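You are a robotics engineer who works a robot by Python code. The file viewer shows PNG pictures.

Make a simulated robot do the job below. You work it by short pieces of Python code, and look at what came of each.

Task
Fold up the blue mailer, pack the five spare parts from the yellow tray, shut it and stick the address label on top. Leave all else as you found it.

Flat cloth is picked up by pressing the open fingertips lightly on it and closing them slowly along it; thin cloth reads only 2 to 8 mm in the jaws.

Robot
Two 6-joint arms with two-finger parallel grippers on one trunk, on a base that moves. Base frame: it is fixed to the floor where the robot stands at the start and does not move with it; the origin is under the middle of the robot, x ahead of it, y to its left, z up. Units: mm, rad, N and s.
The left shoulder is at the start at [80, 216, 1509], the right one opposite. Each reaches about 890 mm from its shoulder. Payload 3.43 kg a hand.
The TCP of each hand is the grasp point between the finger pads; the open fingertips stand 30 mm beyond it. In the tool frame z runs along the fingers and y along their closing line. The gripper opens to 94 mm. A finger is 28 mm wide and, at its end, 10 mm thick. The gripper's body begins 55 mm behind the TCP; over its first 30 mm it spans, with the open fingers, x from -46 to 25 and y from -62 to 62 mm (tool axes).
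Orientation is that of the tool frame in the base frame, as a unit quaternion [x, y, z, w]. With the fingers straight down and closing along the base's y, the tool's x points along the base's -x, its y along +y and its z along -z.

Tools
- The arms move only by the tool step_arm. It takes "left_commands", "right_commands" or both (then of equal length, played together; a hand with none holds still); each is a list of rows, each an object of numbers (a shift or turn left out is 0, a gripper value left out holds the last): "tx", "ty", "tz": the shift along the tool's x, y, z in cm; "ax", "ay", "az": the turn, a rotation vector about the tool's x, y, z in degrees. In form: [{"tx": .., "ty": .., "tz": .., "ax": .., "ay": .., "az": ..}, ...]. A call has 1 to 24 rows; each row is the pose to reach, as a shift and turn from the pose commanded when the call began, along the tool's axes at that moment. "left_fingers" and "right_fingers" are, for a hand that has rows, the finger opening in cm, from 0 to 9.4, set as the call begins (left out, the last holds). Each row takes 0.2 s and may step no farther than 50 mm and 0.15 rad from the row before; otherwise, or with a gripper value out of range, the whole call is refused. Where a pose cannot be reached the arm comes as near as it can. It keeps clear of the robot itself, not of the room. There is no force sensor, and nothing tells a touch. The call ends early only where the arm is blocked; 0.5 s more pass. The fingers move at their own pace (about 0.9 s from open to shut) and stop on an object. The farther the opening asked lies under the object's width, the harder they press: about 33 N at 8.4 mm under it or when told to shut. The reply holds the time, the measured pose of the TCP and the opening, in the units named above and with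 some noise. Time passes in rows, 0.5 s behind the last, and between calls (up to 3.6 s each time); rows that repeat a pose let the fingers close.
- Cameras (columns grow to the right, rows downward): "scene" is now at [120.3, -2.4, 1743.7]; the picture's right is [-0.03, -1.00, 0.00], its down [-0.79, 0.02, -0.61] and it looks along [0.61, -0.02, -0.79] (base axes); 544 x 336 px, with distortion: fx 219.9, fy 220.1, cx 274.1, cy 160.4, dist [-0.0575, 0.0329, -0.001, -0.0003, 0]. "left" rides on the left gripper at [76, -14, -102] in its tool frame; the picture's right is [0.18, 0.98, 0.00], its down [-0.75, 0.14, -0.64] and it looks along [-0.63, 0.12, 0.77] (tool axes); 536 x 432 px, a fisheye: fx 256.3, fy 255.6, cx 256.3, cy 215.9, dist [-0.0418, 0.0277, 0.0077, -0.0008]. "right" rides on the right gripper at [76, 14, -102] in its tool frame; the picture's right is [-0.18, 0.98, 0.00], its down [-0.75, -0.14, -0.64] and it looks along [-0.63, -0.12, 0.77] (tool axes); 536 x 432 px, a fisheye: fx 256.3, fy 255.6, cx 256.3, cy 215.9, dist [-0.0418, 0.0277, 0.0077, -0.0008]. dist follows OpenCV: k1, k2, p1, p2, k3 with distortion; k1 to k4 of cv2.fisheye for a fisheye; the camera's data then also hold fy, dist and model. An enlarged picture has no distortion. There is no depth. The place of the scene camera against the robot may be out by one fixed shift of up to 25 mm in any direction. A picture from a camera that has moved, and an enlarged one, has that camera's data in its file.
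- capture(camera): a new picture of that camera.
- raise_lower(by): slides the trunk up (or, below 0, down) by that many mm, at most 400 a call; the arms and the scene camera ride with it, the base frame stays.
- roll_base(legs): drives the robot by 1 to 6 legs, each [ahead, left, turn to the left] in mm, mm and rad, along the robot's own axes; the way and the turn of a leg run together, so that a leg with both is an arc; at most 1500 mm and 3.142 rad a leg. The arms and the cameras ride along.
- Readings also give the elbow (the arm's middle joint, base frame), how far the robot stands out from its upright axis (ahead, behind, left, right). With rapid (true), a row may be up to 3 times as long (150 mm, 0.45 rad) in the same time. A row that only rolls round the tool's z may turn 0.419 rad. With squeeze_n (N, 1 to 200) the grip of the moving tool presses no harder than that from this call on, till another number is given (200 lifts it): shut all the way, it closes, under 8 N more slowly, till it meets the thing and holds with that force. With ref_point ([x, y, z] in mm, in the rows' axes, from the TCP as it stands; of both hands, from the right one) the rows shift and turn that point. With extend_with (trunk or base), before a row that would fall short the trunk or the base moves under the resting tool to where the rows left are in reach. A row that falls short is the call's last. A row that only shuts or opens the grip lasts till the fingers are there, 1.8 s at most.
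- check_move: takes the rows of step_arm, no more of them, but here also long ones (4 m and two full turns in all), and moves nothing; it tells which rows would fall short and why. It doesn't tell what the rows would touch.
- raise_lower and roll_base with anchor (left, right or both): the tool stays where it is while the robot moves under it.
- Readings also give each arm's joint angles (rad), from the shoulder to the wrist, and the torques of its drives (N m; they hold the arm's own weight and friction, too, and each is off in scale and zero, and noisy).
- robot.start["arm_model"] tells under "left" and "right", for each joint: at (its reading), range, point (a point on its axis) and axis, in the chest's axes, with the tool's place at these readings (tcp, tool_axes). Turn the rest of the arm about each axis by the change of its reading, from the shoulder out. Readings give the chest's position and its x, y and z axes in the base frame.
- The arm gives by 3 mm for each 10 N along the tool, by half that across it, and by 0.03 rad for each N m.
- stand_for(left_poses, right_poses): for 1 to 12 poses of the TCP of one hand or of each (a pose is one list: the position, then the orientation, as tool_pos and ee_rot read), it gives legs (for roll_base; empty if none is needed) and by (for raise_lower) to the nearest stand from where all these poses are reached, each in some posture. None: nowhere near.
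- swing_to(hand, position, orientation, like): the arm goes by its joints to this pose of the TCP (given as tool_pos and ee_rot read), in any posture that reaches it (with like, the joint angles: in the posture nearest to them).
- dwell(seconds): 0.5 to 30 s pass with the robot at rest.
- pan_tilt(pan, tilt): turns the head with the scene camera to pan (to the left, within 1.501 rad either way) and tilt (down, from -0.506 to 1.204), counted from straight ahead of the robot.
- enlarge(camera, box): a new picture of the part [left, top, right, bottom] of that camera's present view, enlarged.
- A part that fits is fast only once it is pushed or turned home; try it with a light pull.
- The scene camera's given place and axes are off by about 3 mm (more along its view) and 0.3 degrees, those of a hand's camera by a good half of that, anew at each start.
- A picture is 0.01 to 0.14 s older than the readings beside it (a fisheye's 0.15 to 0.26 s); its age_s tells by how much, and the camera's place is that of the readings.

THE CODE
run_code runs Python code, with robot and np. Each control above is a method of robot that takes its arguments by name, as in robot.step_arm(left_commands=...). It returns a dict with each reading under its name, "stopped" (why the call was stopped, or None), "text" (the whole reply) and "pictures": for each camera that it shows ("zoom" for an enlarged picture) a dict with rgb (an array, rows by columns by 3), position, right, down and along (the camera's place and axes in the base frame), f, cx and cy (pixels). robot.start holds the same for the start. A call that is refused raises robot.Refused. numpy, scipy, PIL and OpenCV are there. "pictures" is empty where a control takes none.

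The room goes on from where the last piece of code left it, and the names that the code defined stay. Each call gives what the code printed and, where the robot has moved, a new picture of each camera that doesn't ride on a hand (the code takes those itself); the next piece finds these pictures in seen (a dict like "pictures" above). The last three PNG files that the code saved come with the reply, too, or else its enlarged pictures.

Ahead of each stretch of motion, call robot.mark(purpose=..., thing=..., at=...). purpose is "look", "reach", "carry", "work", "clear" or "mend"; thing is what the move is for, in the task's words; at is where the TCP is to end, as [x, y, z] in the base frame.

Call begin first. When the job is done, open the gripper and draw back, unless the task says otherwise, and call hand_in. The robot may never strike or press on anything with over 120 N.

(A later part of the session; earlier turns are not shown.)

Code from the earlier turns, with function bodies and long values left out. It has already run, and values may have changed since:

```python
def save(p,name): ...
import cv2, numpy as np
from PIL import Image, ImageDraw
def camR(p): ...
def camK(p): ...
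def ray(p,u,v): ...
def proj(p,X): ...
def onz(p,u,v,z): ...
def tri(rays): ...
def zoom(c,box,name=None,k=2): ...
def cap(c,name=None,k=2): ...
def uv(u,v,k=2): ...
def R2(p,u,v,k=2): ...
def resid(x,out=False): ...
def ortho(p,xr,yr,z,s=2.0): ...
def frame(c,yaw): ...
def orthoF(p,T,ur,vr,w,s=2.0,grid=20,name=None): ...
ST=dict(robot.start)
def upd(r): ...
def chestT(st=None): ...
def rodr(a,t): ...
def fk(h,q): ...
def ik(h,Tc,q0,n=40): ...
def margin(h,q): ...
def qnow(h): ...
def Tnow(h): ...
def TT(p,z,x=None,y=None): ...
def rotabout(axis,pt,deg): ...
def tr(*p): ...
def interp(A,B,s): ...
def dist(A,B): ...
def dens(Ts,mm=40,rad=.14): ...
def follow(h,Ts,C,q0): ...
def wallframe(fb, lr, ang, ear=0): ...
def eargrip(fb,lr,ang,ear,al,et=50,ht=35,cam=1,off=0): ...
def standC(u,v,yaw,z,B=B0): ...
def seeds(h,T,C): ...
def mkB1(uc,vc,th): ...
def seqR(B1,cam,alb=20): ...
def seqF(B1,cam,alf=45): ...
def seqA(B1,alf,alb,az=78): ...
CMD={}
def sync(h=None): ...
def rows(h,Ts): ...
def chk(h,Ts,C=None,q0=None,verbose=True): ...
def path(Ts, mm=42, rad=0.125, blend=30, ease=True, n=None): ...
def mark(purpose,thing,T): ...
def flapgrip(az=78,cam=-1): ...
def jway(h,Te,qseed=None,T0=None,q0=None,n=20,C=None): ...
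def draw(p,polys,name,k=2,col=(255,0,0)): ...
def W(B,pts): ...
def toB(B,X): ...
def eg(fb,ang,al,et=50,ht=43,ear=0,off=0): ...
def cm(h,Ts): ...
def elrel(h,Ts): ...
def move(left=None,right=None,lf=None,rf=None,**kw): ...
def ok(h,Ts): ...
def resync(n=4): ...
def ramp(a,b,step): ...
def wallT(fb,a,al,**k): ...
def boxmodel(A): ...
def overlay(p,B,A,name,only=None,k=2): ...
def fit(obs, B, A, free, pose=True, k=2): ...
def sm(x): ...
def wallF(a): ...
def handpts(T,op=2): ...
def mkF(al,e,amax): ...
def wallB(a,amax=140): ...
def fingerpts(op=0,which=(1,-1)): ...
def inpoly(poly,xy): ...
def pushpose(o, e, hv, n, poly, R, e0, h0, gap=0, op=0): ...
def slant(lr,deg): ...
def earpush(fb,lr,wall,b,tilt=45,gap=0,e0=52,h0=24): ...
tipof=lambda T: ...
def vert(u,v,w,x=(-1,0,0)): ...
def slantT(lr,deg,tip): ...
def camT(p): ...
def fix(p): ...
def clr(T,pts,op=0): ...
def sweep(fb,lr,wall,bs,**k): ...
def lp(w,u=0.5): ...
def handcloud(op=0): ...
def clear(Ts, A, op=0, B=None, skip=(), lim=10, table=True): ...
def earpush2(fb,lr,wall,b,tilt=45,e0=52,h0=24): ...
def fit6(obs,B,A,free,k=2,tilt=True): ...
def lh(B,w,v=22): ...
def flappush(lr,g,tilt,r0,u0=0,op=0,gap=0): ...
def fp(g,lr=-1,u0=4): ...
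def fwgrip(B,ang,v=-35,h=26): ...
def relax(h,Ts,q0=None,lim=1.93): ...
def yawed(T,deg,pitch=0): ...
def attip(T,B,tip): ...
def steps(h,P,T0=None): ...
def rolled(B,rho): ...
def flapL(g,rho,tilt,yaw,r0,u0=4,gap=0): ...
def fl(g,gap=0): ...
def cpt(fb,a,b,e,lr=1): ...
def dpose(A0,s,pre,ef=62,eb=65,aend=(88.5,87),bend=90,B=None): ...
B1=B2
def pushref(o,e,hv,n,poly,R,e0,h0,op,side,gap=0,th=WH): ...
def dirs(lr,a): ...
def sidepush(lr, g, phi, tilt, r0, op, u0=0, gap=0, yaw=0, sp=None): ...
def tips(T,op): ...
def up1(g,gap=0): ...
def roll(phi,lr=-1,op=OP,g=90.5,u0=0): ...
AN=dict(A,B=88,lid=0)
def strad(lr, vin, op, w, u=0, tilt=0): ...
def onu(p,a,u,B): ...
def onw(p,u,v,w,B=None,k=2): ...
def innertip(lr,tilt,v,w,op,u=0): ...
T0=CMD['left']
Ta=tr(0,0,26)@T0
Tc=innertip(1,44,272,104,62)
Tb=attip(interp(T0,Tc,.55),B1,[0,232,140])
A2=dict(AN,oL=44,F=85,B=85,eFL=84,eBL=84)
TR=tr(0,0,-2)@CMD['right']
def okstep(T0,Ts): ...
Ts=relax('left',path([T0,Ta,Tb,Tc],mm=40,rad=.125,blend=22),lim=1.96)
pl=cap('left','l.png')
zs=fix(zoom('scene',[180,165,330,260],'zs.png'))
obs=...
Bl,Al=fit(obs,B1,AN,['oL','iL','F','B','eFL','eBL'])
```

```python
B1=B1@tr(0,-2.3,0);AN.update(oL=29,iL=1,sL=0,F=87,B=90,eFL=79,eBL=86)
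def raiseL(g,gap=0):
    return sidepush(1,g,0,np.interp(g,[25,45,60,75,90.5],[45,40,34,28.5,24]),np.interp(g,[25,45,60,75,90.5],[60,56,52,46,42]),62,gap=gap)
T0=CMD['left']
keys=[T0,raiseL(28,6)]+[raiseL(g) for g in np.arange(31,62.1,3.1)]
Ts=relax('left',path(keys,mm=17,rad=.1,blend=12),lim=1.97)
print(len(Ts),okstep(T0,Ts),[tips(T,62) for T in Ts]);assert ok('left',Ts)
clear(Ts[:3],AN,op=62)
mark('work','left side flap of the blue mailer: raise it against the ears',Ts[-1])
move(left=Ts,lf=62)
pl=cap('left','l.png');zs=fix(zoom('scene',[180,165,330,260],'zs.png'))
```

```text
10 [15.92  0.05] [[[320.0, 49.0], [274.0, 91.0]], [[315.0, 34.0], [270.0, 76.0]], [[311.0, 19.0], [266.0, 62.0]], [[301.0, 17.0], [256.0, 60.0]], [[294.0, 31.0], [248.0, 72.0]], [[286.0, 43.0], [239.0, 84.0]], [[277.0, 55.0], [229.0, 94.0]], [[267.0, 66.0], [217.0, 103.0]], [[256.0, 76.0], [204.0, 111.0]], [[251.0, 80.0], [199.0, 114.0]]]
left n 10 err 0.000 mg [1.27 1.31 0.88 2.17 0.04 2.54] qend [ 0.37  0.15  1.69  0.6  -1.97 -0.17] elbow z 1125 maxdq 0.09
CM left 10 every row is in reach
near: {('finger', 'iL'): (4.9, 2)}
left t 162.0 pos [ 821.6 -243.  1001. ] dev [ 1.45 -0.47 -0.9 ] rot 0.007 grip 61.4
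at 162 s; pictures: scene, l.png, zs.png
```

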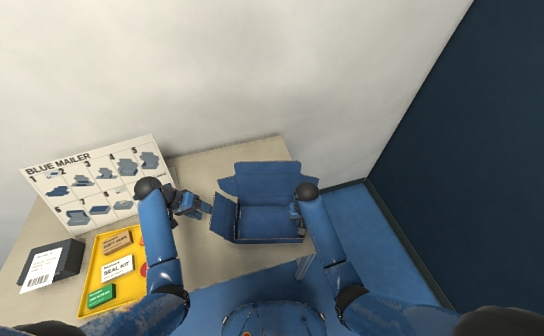

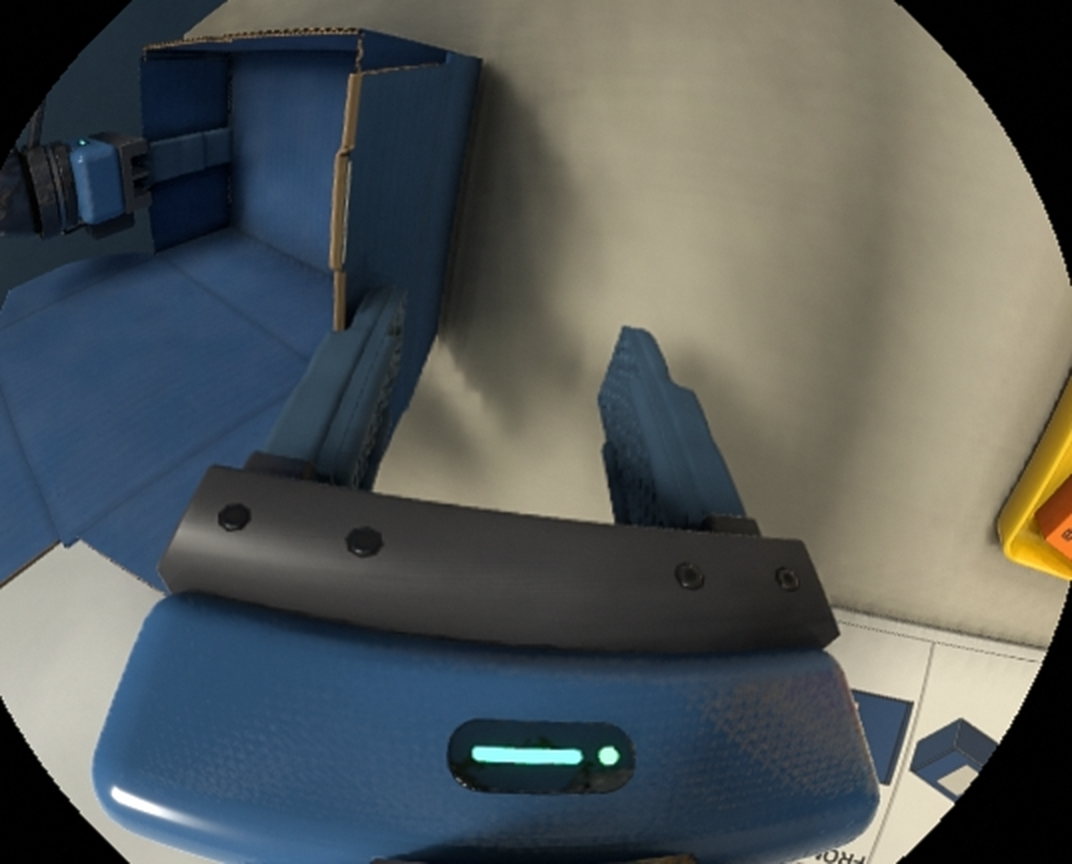

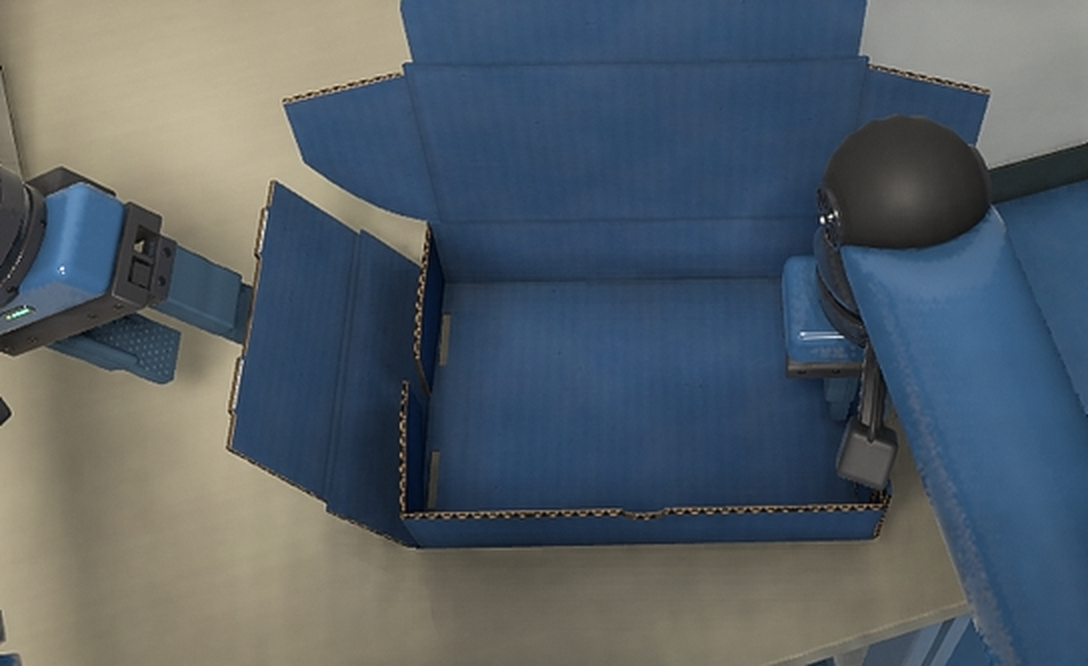

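```python
T0=CMD['left']
keys=[T0]+[raiseL(g) for g in np.linspace(65,90.5,9)]+[roll(p,lr=1) for p in np.arange(5,90.1,5)]
Ts=relax('left',path(keys,mm=17,rad=.1,blend=8),lim=1.975)
print(len(Ts),okstep(T0,Ts),[tips(T,62) for T in Ts]);assert ok('left',Ts)
mark('work','left side flap of the blue mailer: roll the inner wall over the ears',Ts[-1])
move(left=Ts)
pl=cap('left','l.png');zs=fix(zoom('scene',[205,165,330,260],'zs.png'));print(ST['right_grip_width'],toB(B1,ST['right_tool_pos']))
```

```text
10 [16.18  0.04] [[[243.0, 84.0], [190.0, 117.0]], [[229.0, 90.0], [175.0, 121.0]], [[215.0, 95.0], [160.0, 123.0]], [[201.0, 98.0], [145.0, 124.0]], [[186.0, 100.0], [129.0, 125.0]], [[170.0, 99.0], [113.0, 123.0]], [[156.0, 95.0], [98.0, 117.0]], [[145.0, 84.0], [87.0, 106.0]], [[138.0, 70.0], [80.0, 91.0]], [[136.0, 63.0], [78.0, 84.0]]]
left n 10 err 0.000 mg [1.53 1.25 0.73 2.29 0.03 2.86] qend [-0.05  0.09  1.76  0.36 -1.82  0.14] elbow z 1121 maxdq 0.06
CM left 10 every row is in reach
left t 164.4 pos [ 800.9 -363.1  981.5] dev [0.53 1.18 0.18] rot 0.007 grip 61.7
12.9 [   0.56 -122.07   36.2 ]
at 164 s; pictures: scene, l.png, zs.png
```

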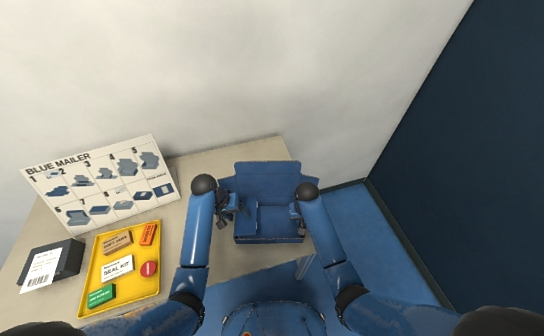

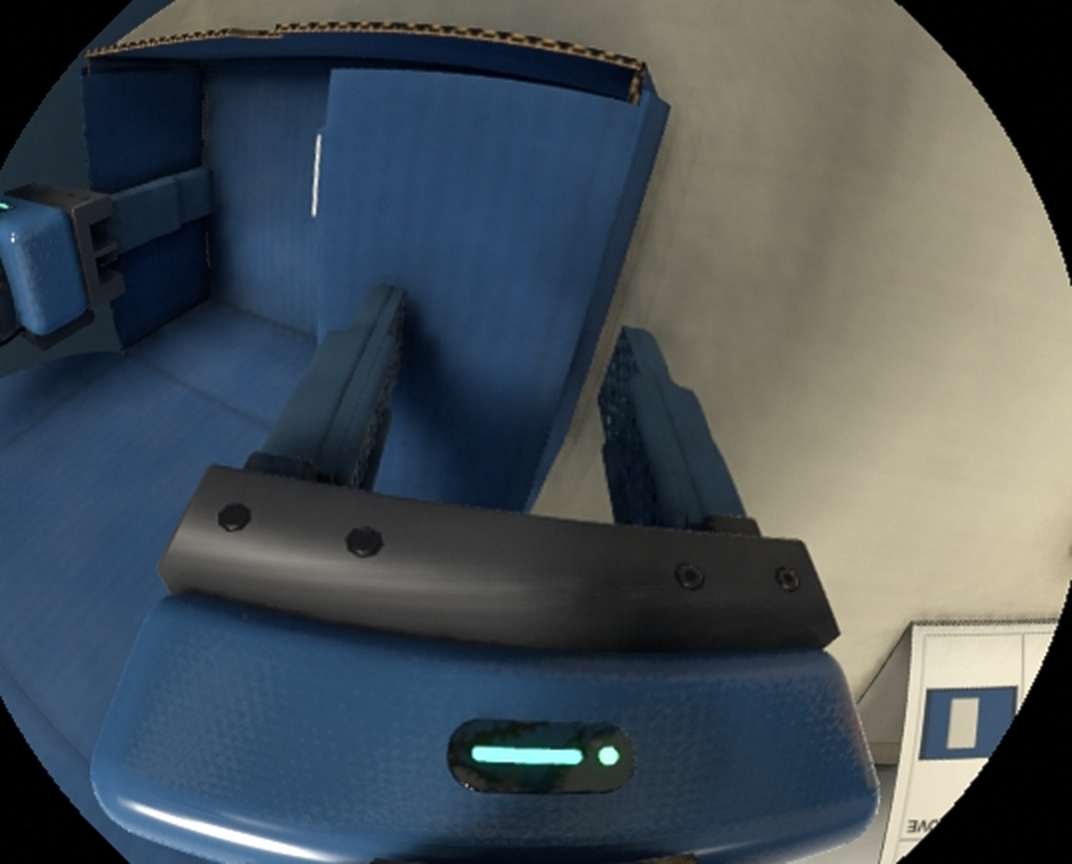

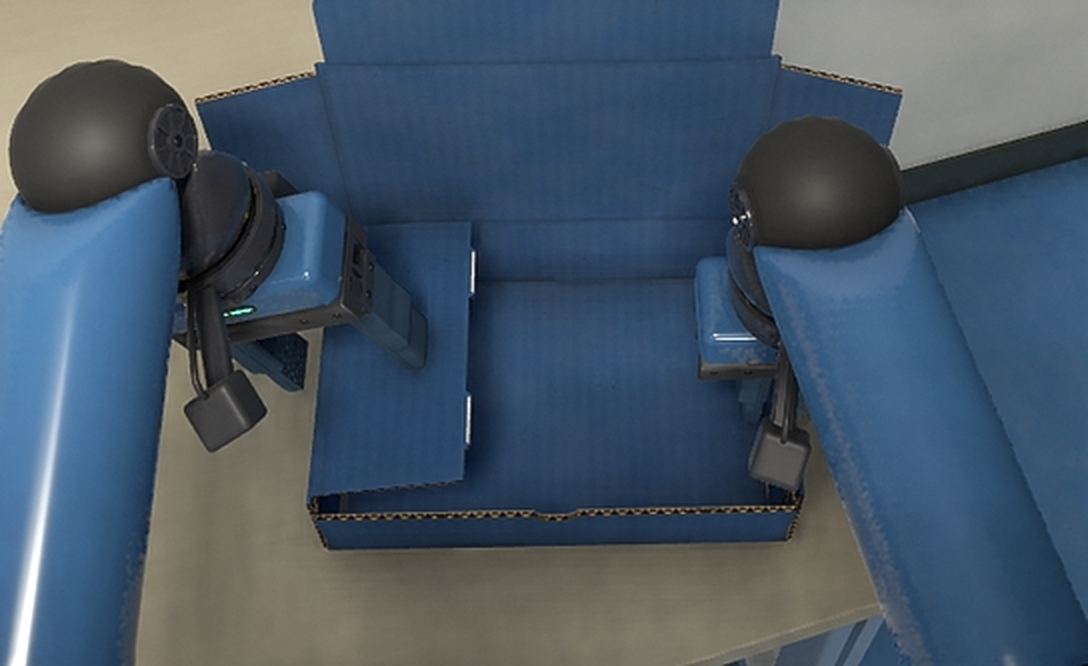

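```python
def bright(name,g=2.0):
    a=np.array(Image.open(name)).astype(float);Image.fromarray(np.clip(a*g,0,255).astype('uint8')).save(name)
z1=zoom('left',[30,20,170,160],'z1.png');bright('z1.png')
z2=zoom('left',[75,25,135,85],'z2.png');bright('z2.png')
z3=zoom('left',[285,15,355,75],'z3.png');bright('z3.png',1.6)
```

```text
at 164 s; pictures: z1.png, z2.png, z3.png
```

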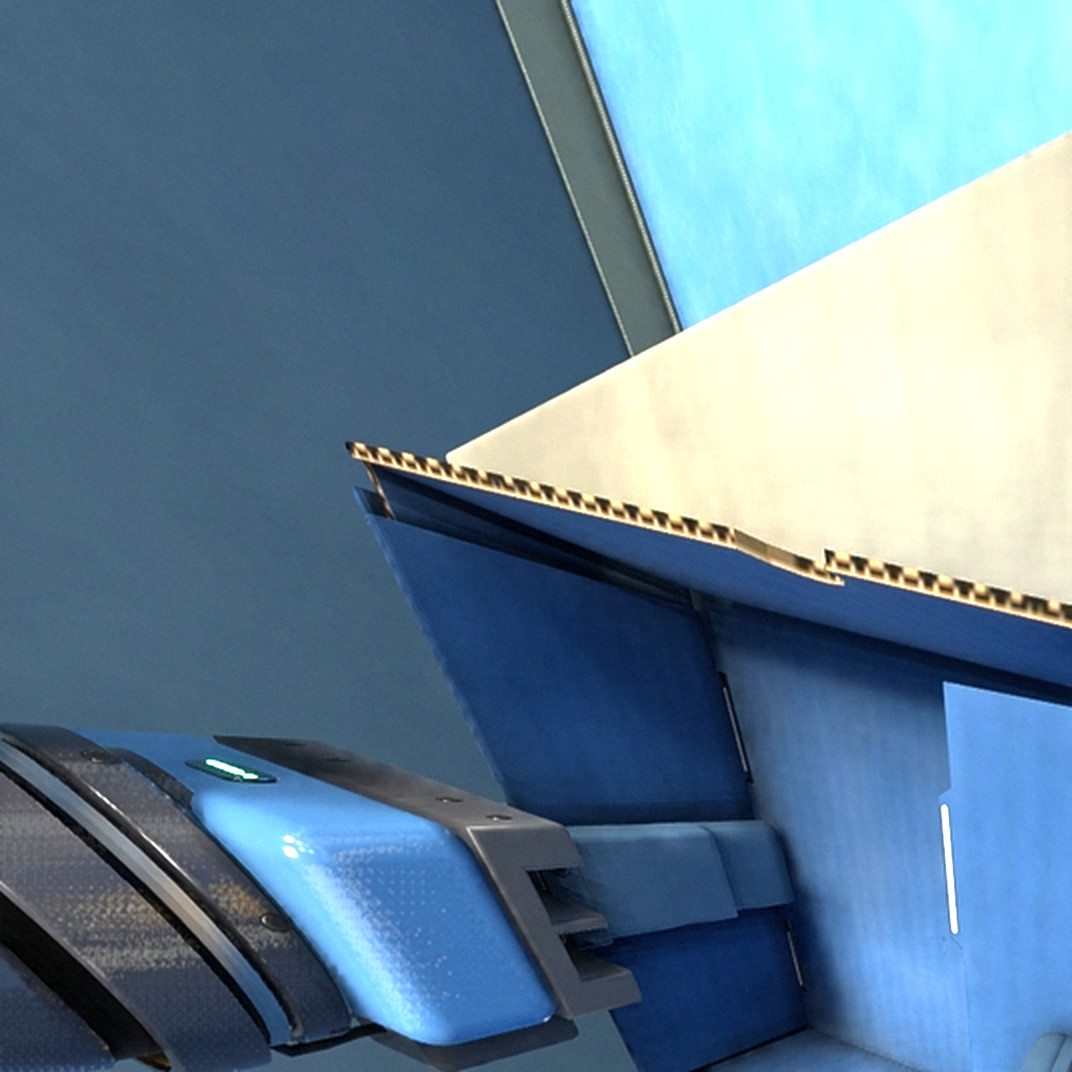

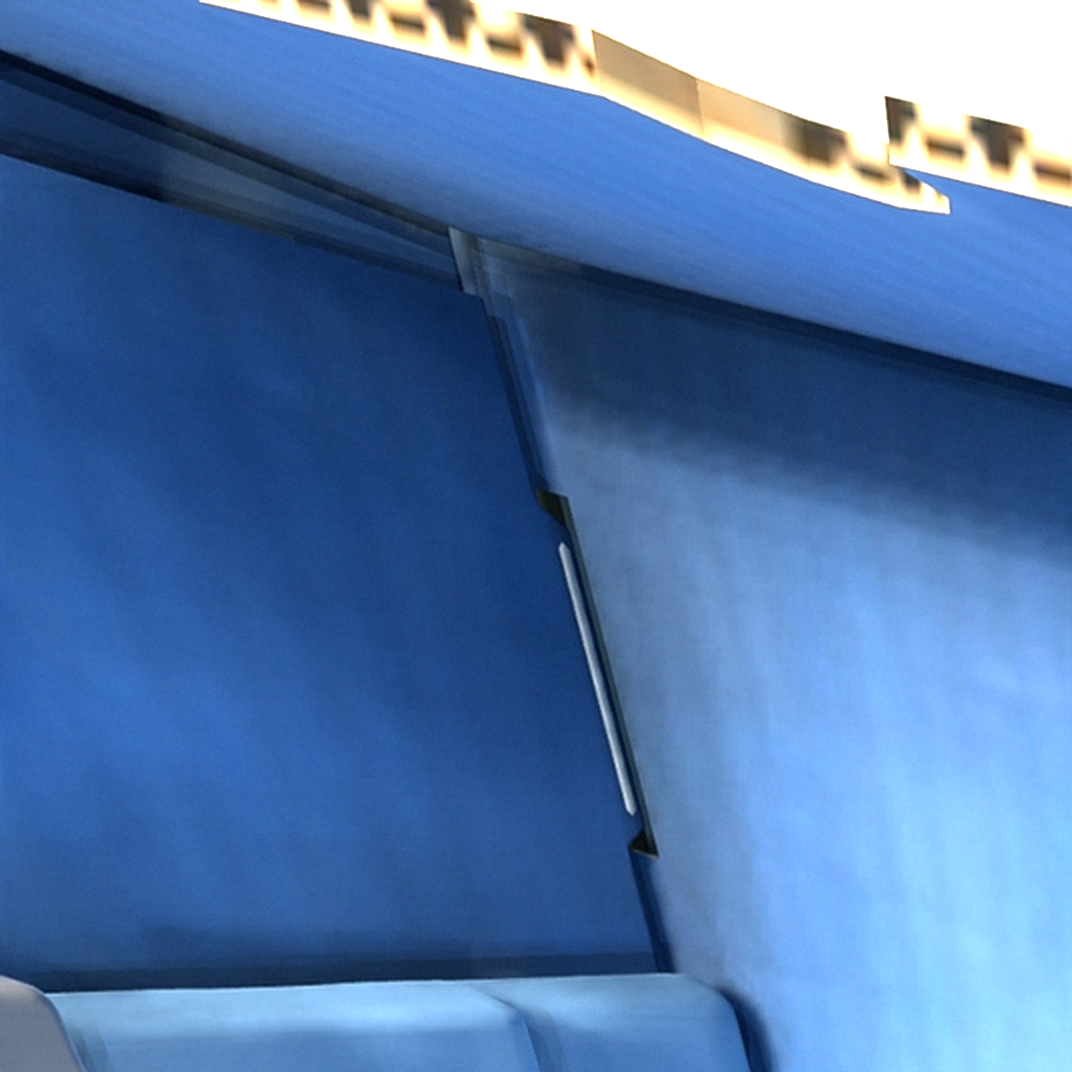

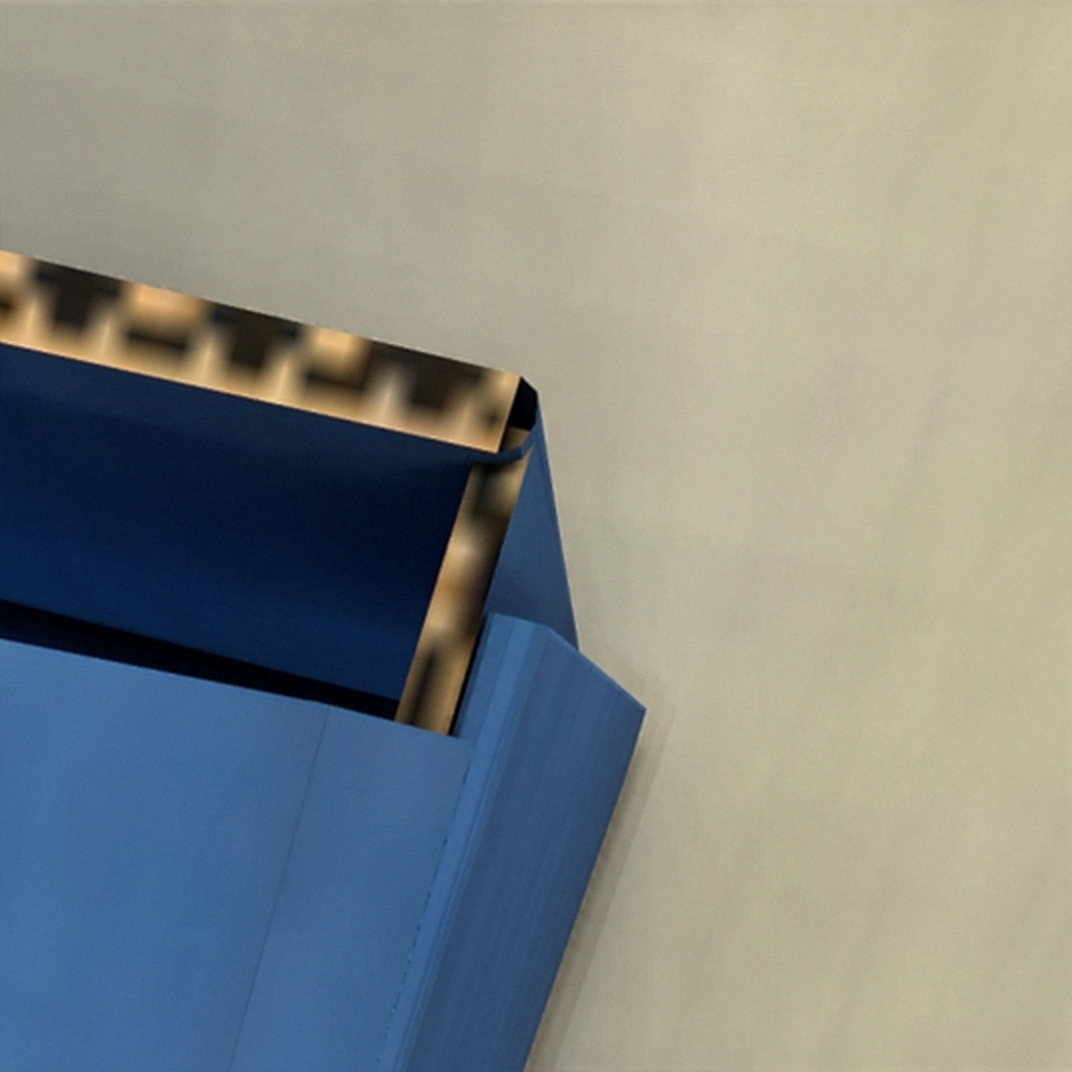

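```python
T0=CMD['left']
keys=[T0]+[roll(p,lr=1) for p in np.arange(95,135.1,5)]
Ts=path(keys,mm=15,rad=.08,blend=8)
print(len(Ts),okstep(T0,Ts),[tips(T,62) for T in Ts]);assert ok('left',Ts)
S1=strad(1,85.5,46,21);S2=strad(1,102.5,29,7.5)
print(tips(S1,46),tips(S2,29))
mark('work','left inner wall of the blue mailer: roll it down over the ears',S2)
move(left=Ts)
pl=cap('left','l0.png')
move(left=path([CMD['left'],S1],n=2),lf=46)
move(left=path([S1,S2],n=2),lf=29)
pl=cap('left','l.png');pr=cap('right','r.png')
```

```text
6 [7.93 0.07] [[[136.0, 55.0], [77.0, 75.0]], [[135.0, 51.0], [75.0, 67.0]], [[134.0, 48.0], [73.0, 60.0]], [[135.0, 46.0], [73.0, 53.0]], [[136.0, 42.0], [74.0, 44.0]], [[138.0, 39.0], [76.0, 39.0]]]
left n 6 err 0.000 mg [1.62 1.25 0.83 2.53 0.21 2.76] qend [-0.25  0.12  1.67  0.01 -1.78  0.24] elbow z 1121 maxdq 0.07
CM left 6 every row is in reach
[[131.0, 21.0], [85.0, 21.0]] [[132.0, 8.0], [103.0, 8.0]]
left t 166.0 pos [ 799.2 -375.1  950.3] dev [ 0.57 -0.59  1.28] rot 0.006 grip 61.8
left t 167.4 pos [ 798.8 -373.6  932.1] dev [-0.05 -0.41  1.1 ] rot 0.009 grip 46.1
left t 168.3 pos [ 801.  -369.   925.1] dev [ 0.72 -4.19  7.6 ] rot 0.019 grip 31.4
at 168 s; pictures: scene, l0.png, l.png, r.png
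```

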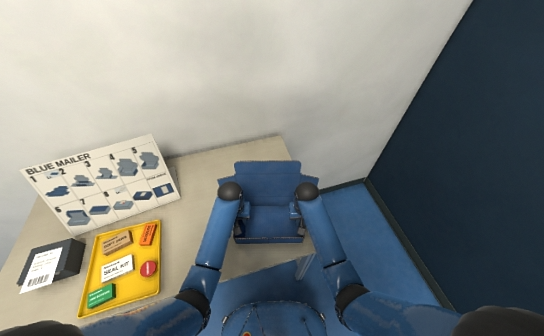

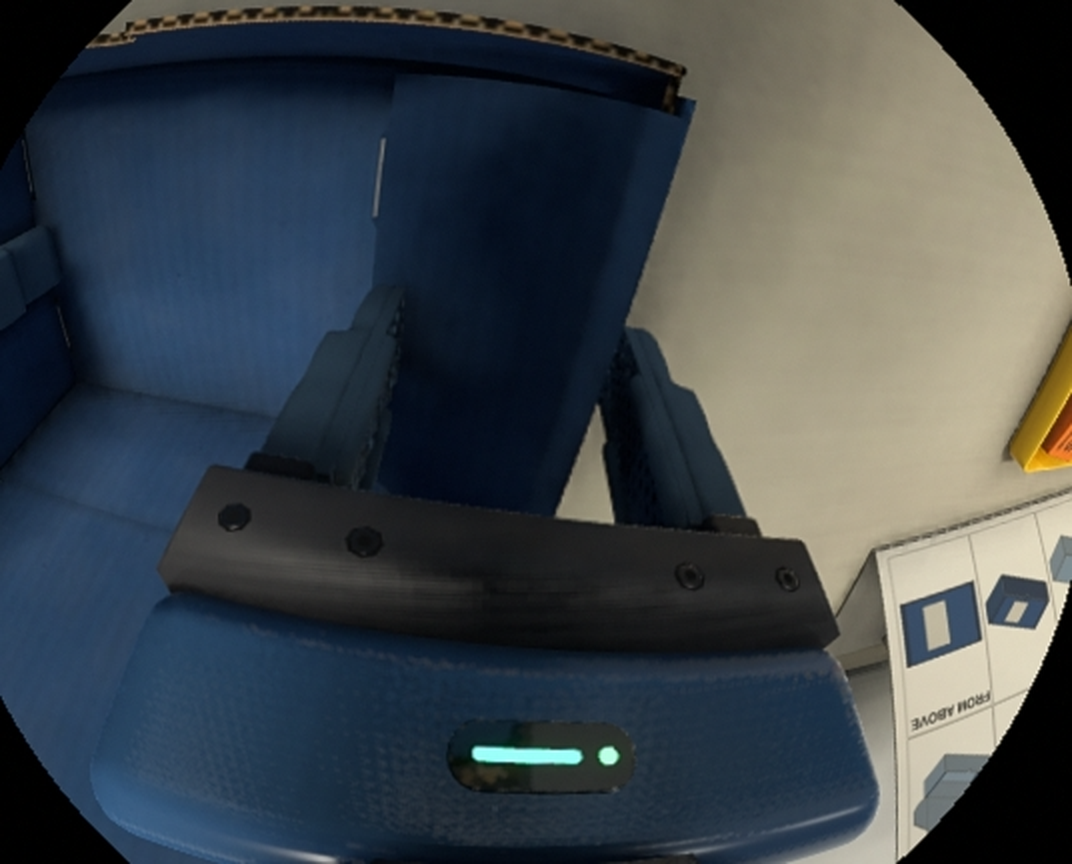

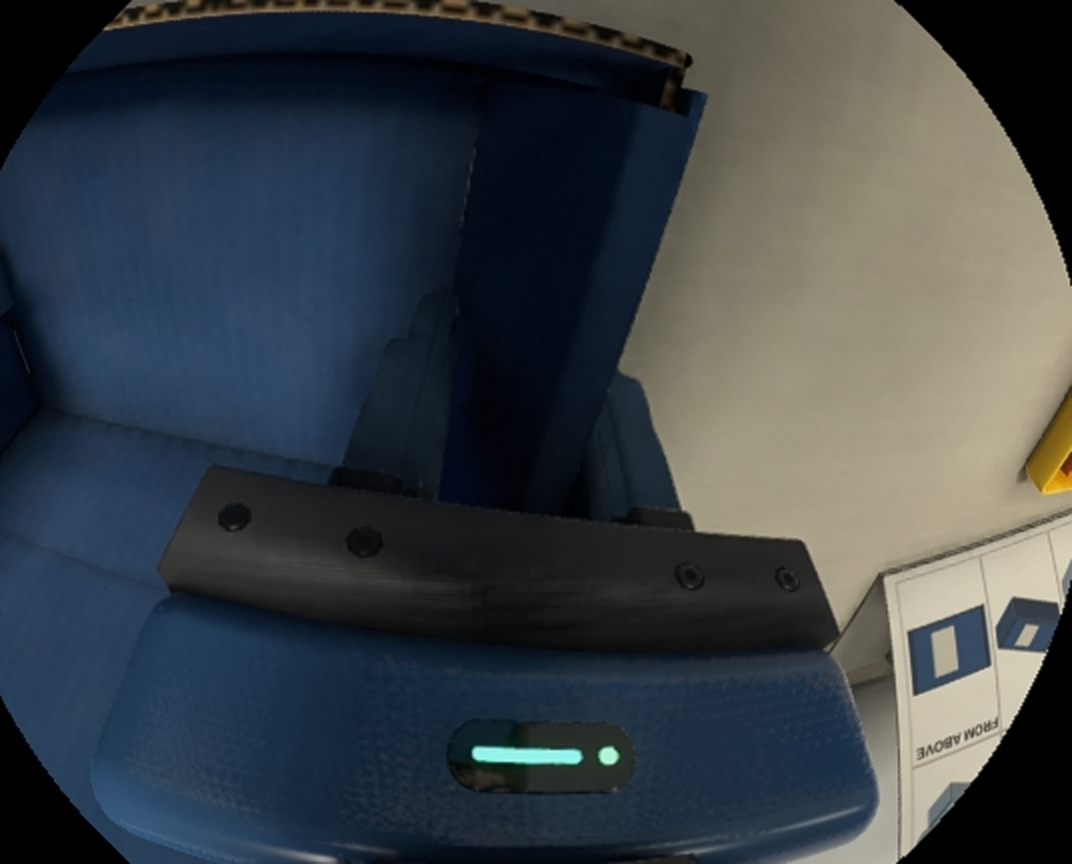

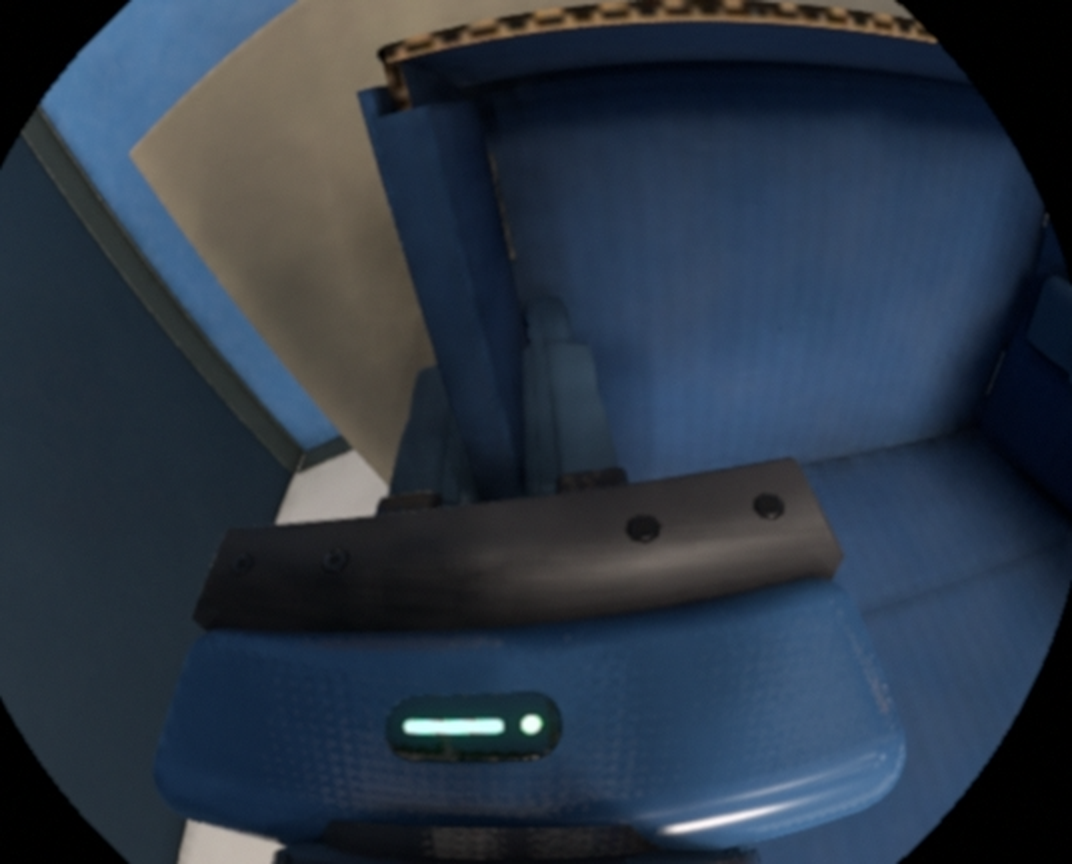

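```python
z1=zoom('left',[210,25,370,185],'z1.png');bright('z1.png')
print(tips(Tnow('left'),31.4))
for n,(a,b),w in [('tab a',(473,148),3),('tab b',(461,228),3),('foot end',(486,88),5),('spine in',(635,103),78),('spine out',(690,116),78),('outer top',(707,94),77),('front corner',(690,58),76)]:
    print(n,onw(pl,a,b,w))
```

```text
[[128.0, 15.0], [97.0, 15.0]]
tab a [-52.66  89.86   3.  ]
tab b [-27.69  90.21   3.  ]
foot end [-70.83  90.55   5.  ]
spine in [-75.07 114.88  78.  ]
spine out [-75.62 122.79  78.  ]
outer top [-79.64 124.61  77.  ]
front corner [-84.08 121.17  76.  ]
at 168 s; pictures: z1.png
```

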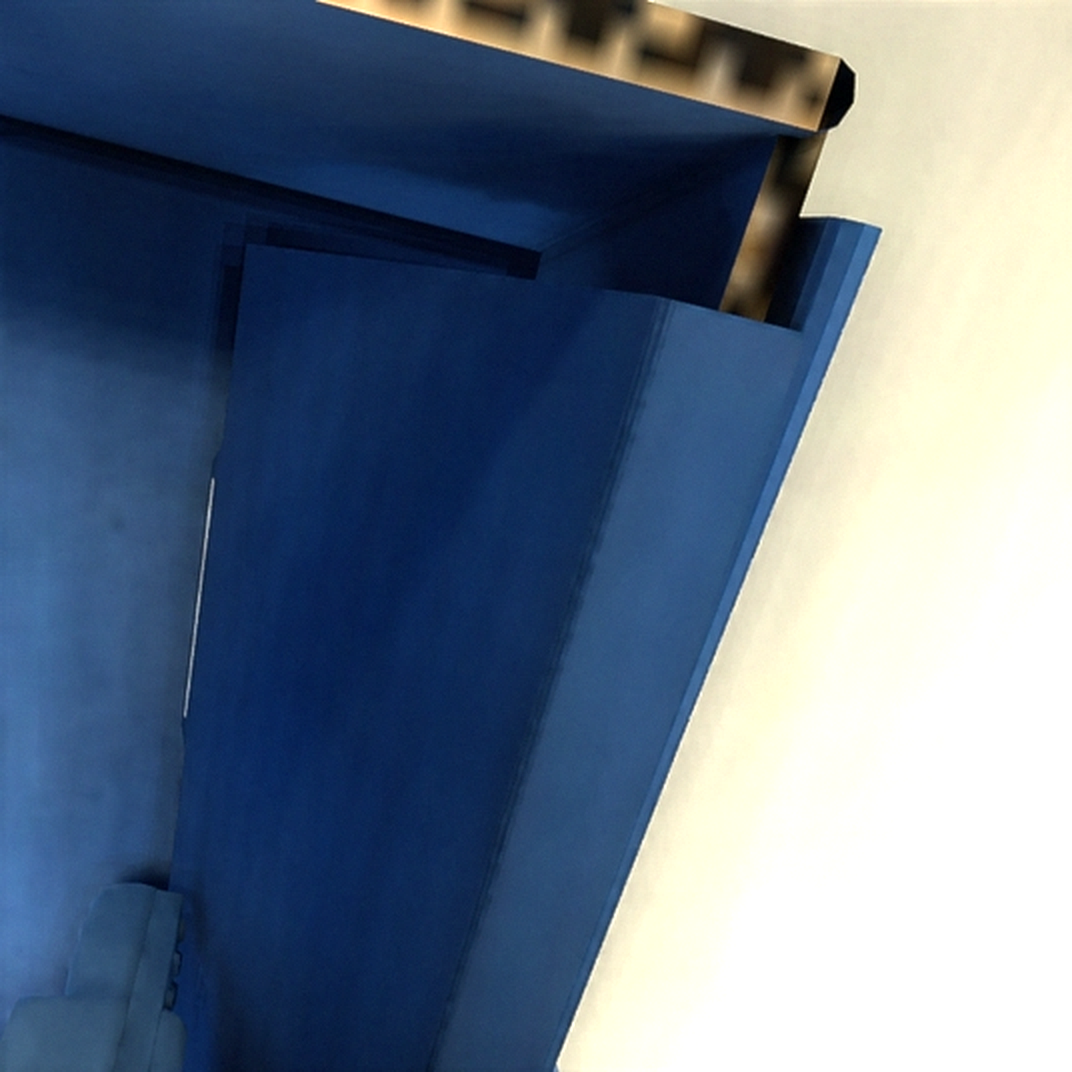

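```python
z2=zoom('right',[470,160,530,220],'z2.png');bright('z2.png',2.6)
z3=zoom('right',[495,85,535,135],'z3.png');bright('z3.png',2.6)
print(onw(z1,213,478,3),onw(z1,186,716,3),onw(z1,670,298,78),onw(z1,803,330,78),onw(z1,880,229,77),onw(z1,246,243,6))
```

```text
[-52.71  90.51   3.  ] [-27.75  90.48   3.  ] [-75.31 115.86  78.  ] [-75.33 122.66  78.  ] [-79.56 124.83  77.  ] [-72.57  91.32   6.  ]
at 168 s; pictures: z2.png, z3.png
```

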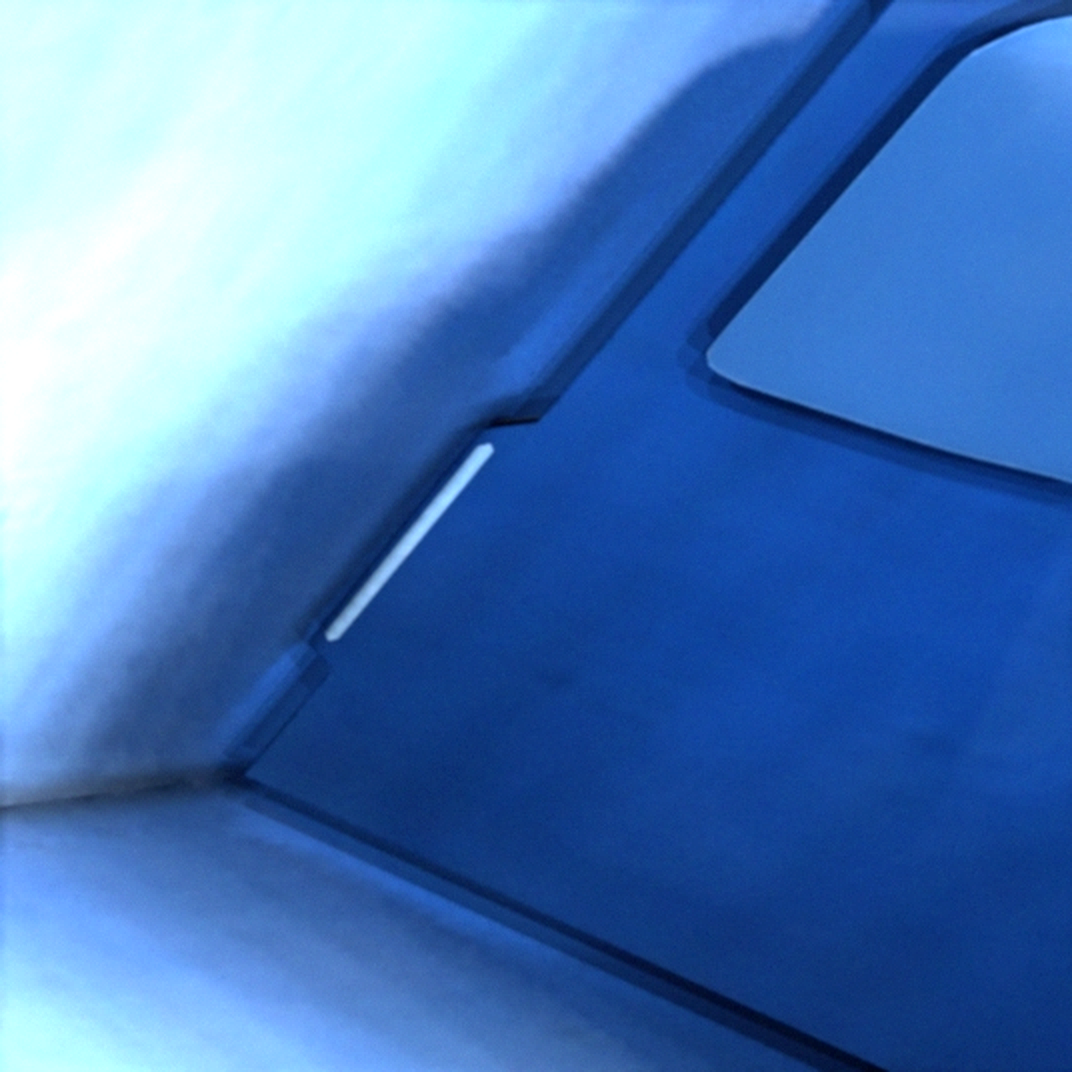

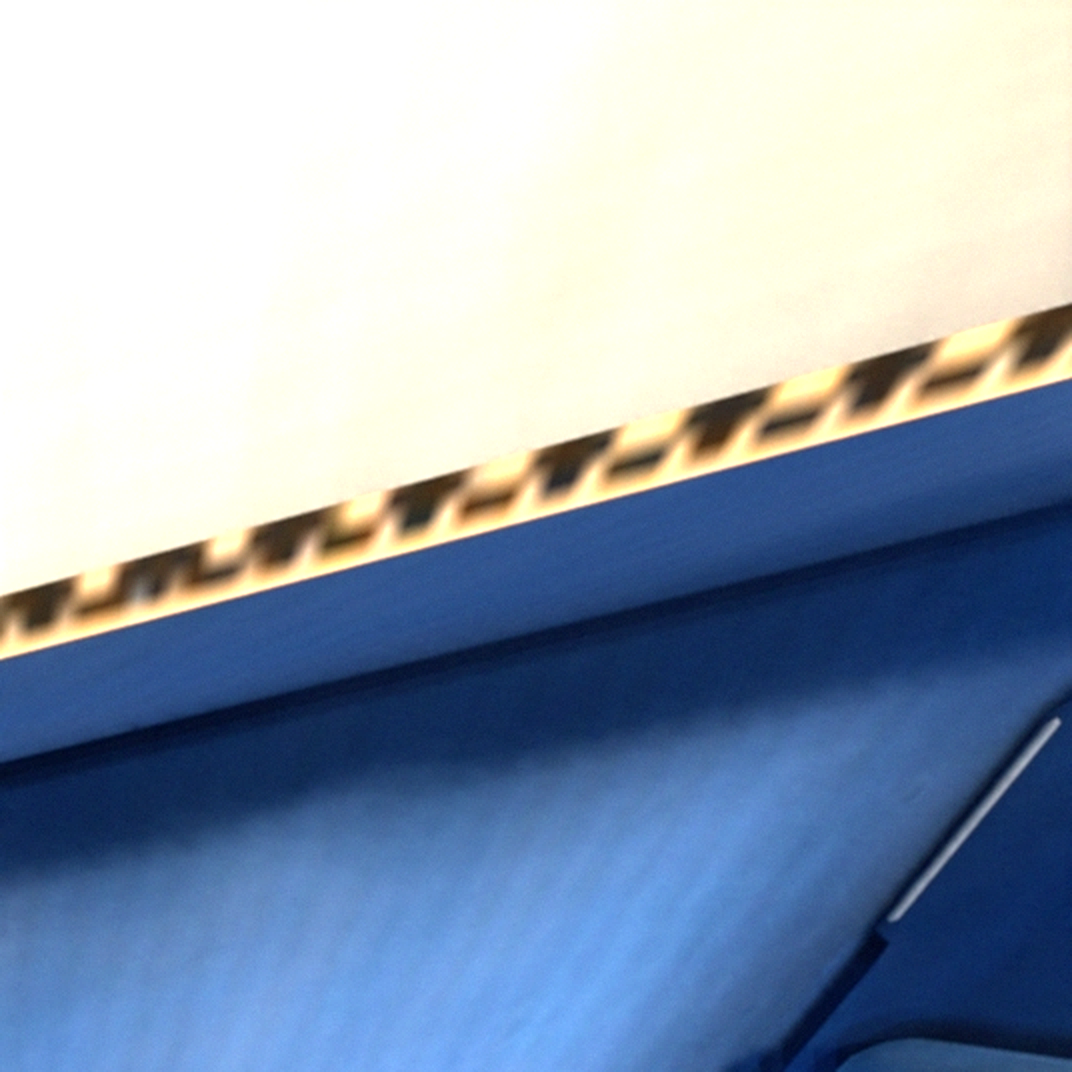

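```python
for a,b in [((213,478),(1058,720)),((186,716),(893,918))]:
    X,e=tri([R2(z1,*a),R2(z3,*b)]);print(toB(B1,X),e)
for v in (90,93):
  for p in [(707,357),(490,445),(540,420),(246,777)]:
    o,d=R2(z2,*p);o=toB(B1,o);d=B1[:3,:3].T@d;print(v,p,o+d*(v-o[1])/d[1])
```

```text
[-53.26  90.66   5.27] [0.2, 0.2]
[-29.2   90.65   5.2 ] [0.7, 0.7]
90 (707, 357) [15.13 90.   14.15]
90 (490, 445) [28.38 90.    5.38]
90 (540, 420) [24.67 90.    7.32]
90 (246, 777) [70.84 90.    7.59]
93 (707, 357) [16.51 93.   12.26]
93 (490, 445) [29.96 93.    3.35]
93 (540, 420) [26.2  93.    5.32]
93 (246, 777) [73.07 93.    5.59]
at 168 s; pictures: none, as the robot has not moved
```

```python
S3=strad(1,90.5,40,14.5);S4=strad(1,90.5,40,6.5);S5=B1@slantT(1,0,[0,121,6.5])
mark('work','left inner wall of the blue mailer: press it out against the ears',S5)
move(left=[S3,S3,S4],lf=40)
pl0=cap('left','l0.png')
move(left=[interp(S4,S5,.7),S5],lf=0)
z1=zoom('left',[210,25,370,185],'z1.png');bright('z1.png')
z2=zoom('right',[470,160,530,220],'z2.png');bright('z2.png',2.6)
print(tips(Tnow('left'),ST['left_grip_width']),toB(B1,ST['right_tool_pos']))
```

```text
left t 169.8 pos [ 800.1 -370.1  917.9] dev [0.91 1.12 1.4 ] rot 0.004 grip 39.9
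left t 170.9 pos [ 800.6 -357.8  915.6] dev [-0.35  3.07 -0.9 ] rot 0.004 grip 12.6
[[130.0, 6.0], [118.0, 6.0]] [   0.99 -121.59   35.6 ]
at 171 s; pictures: scene, l0.png, z1.png, z2.png
```

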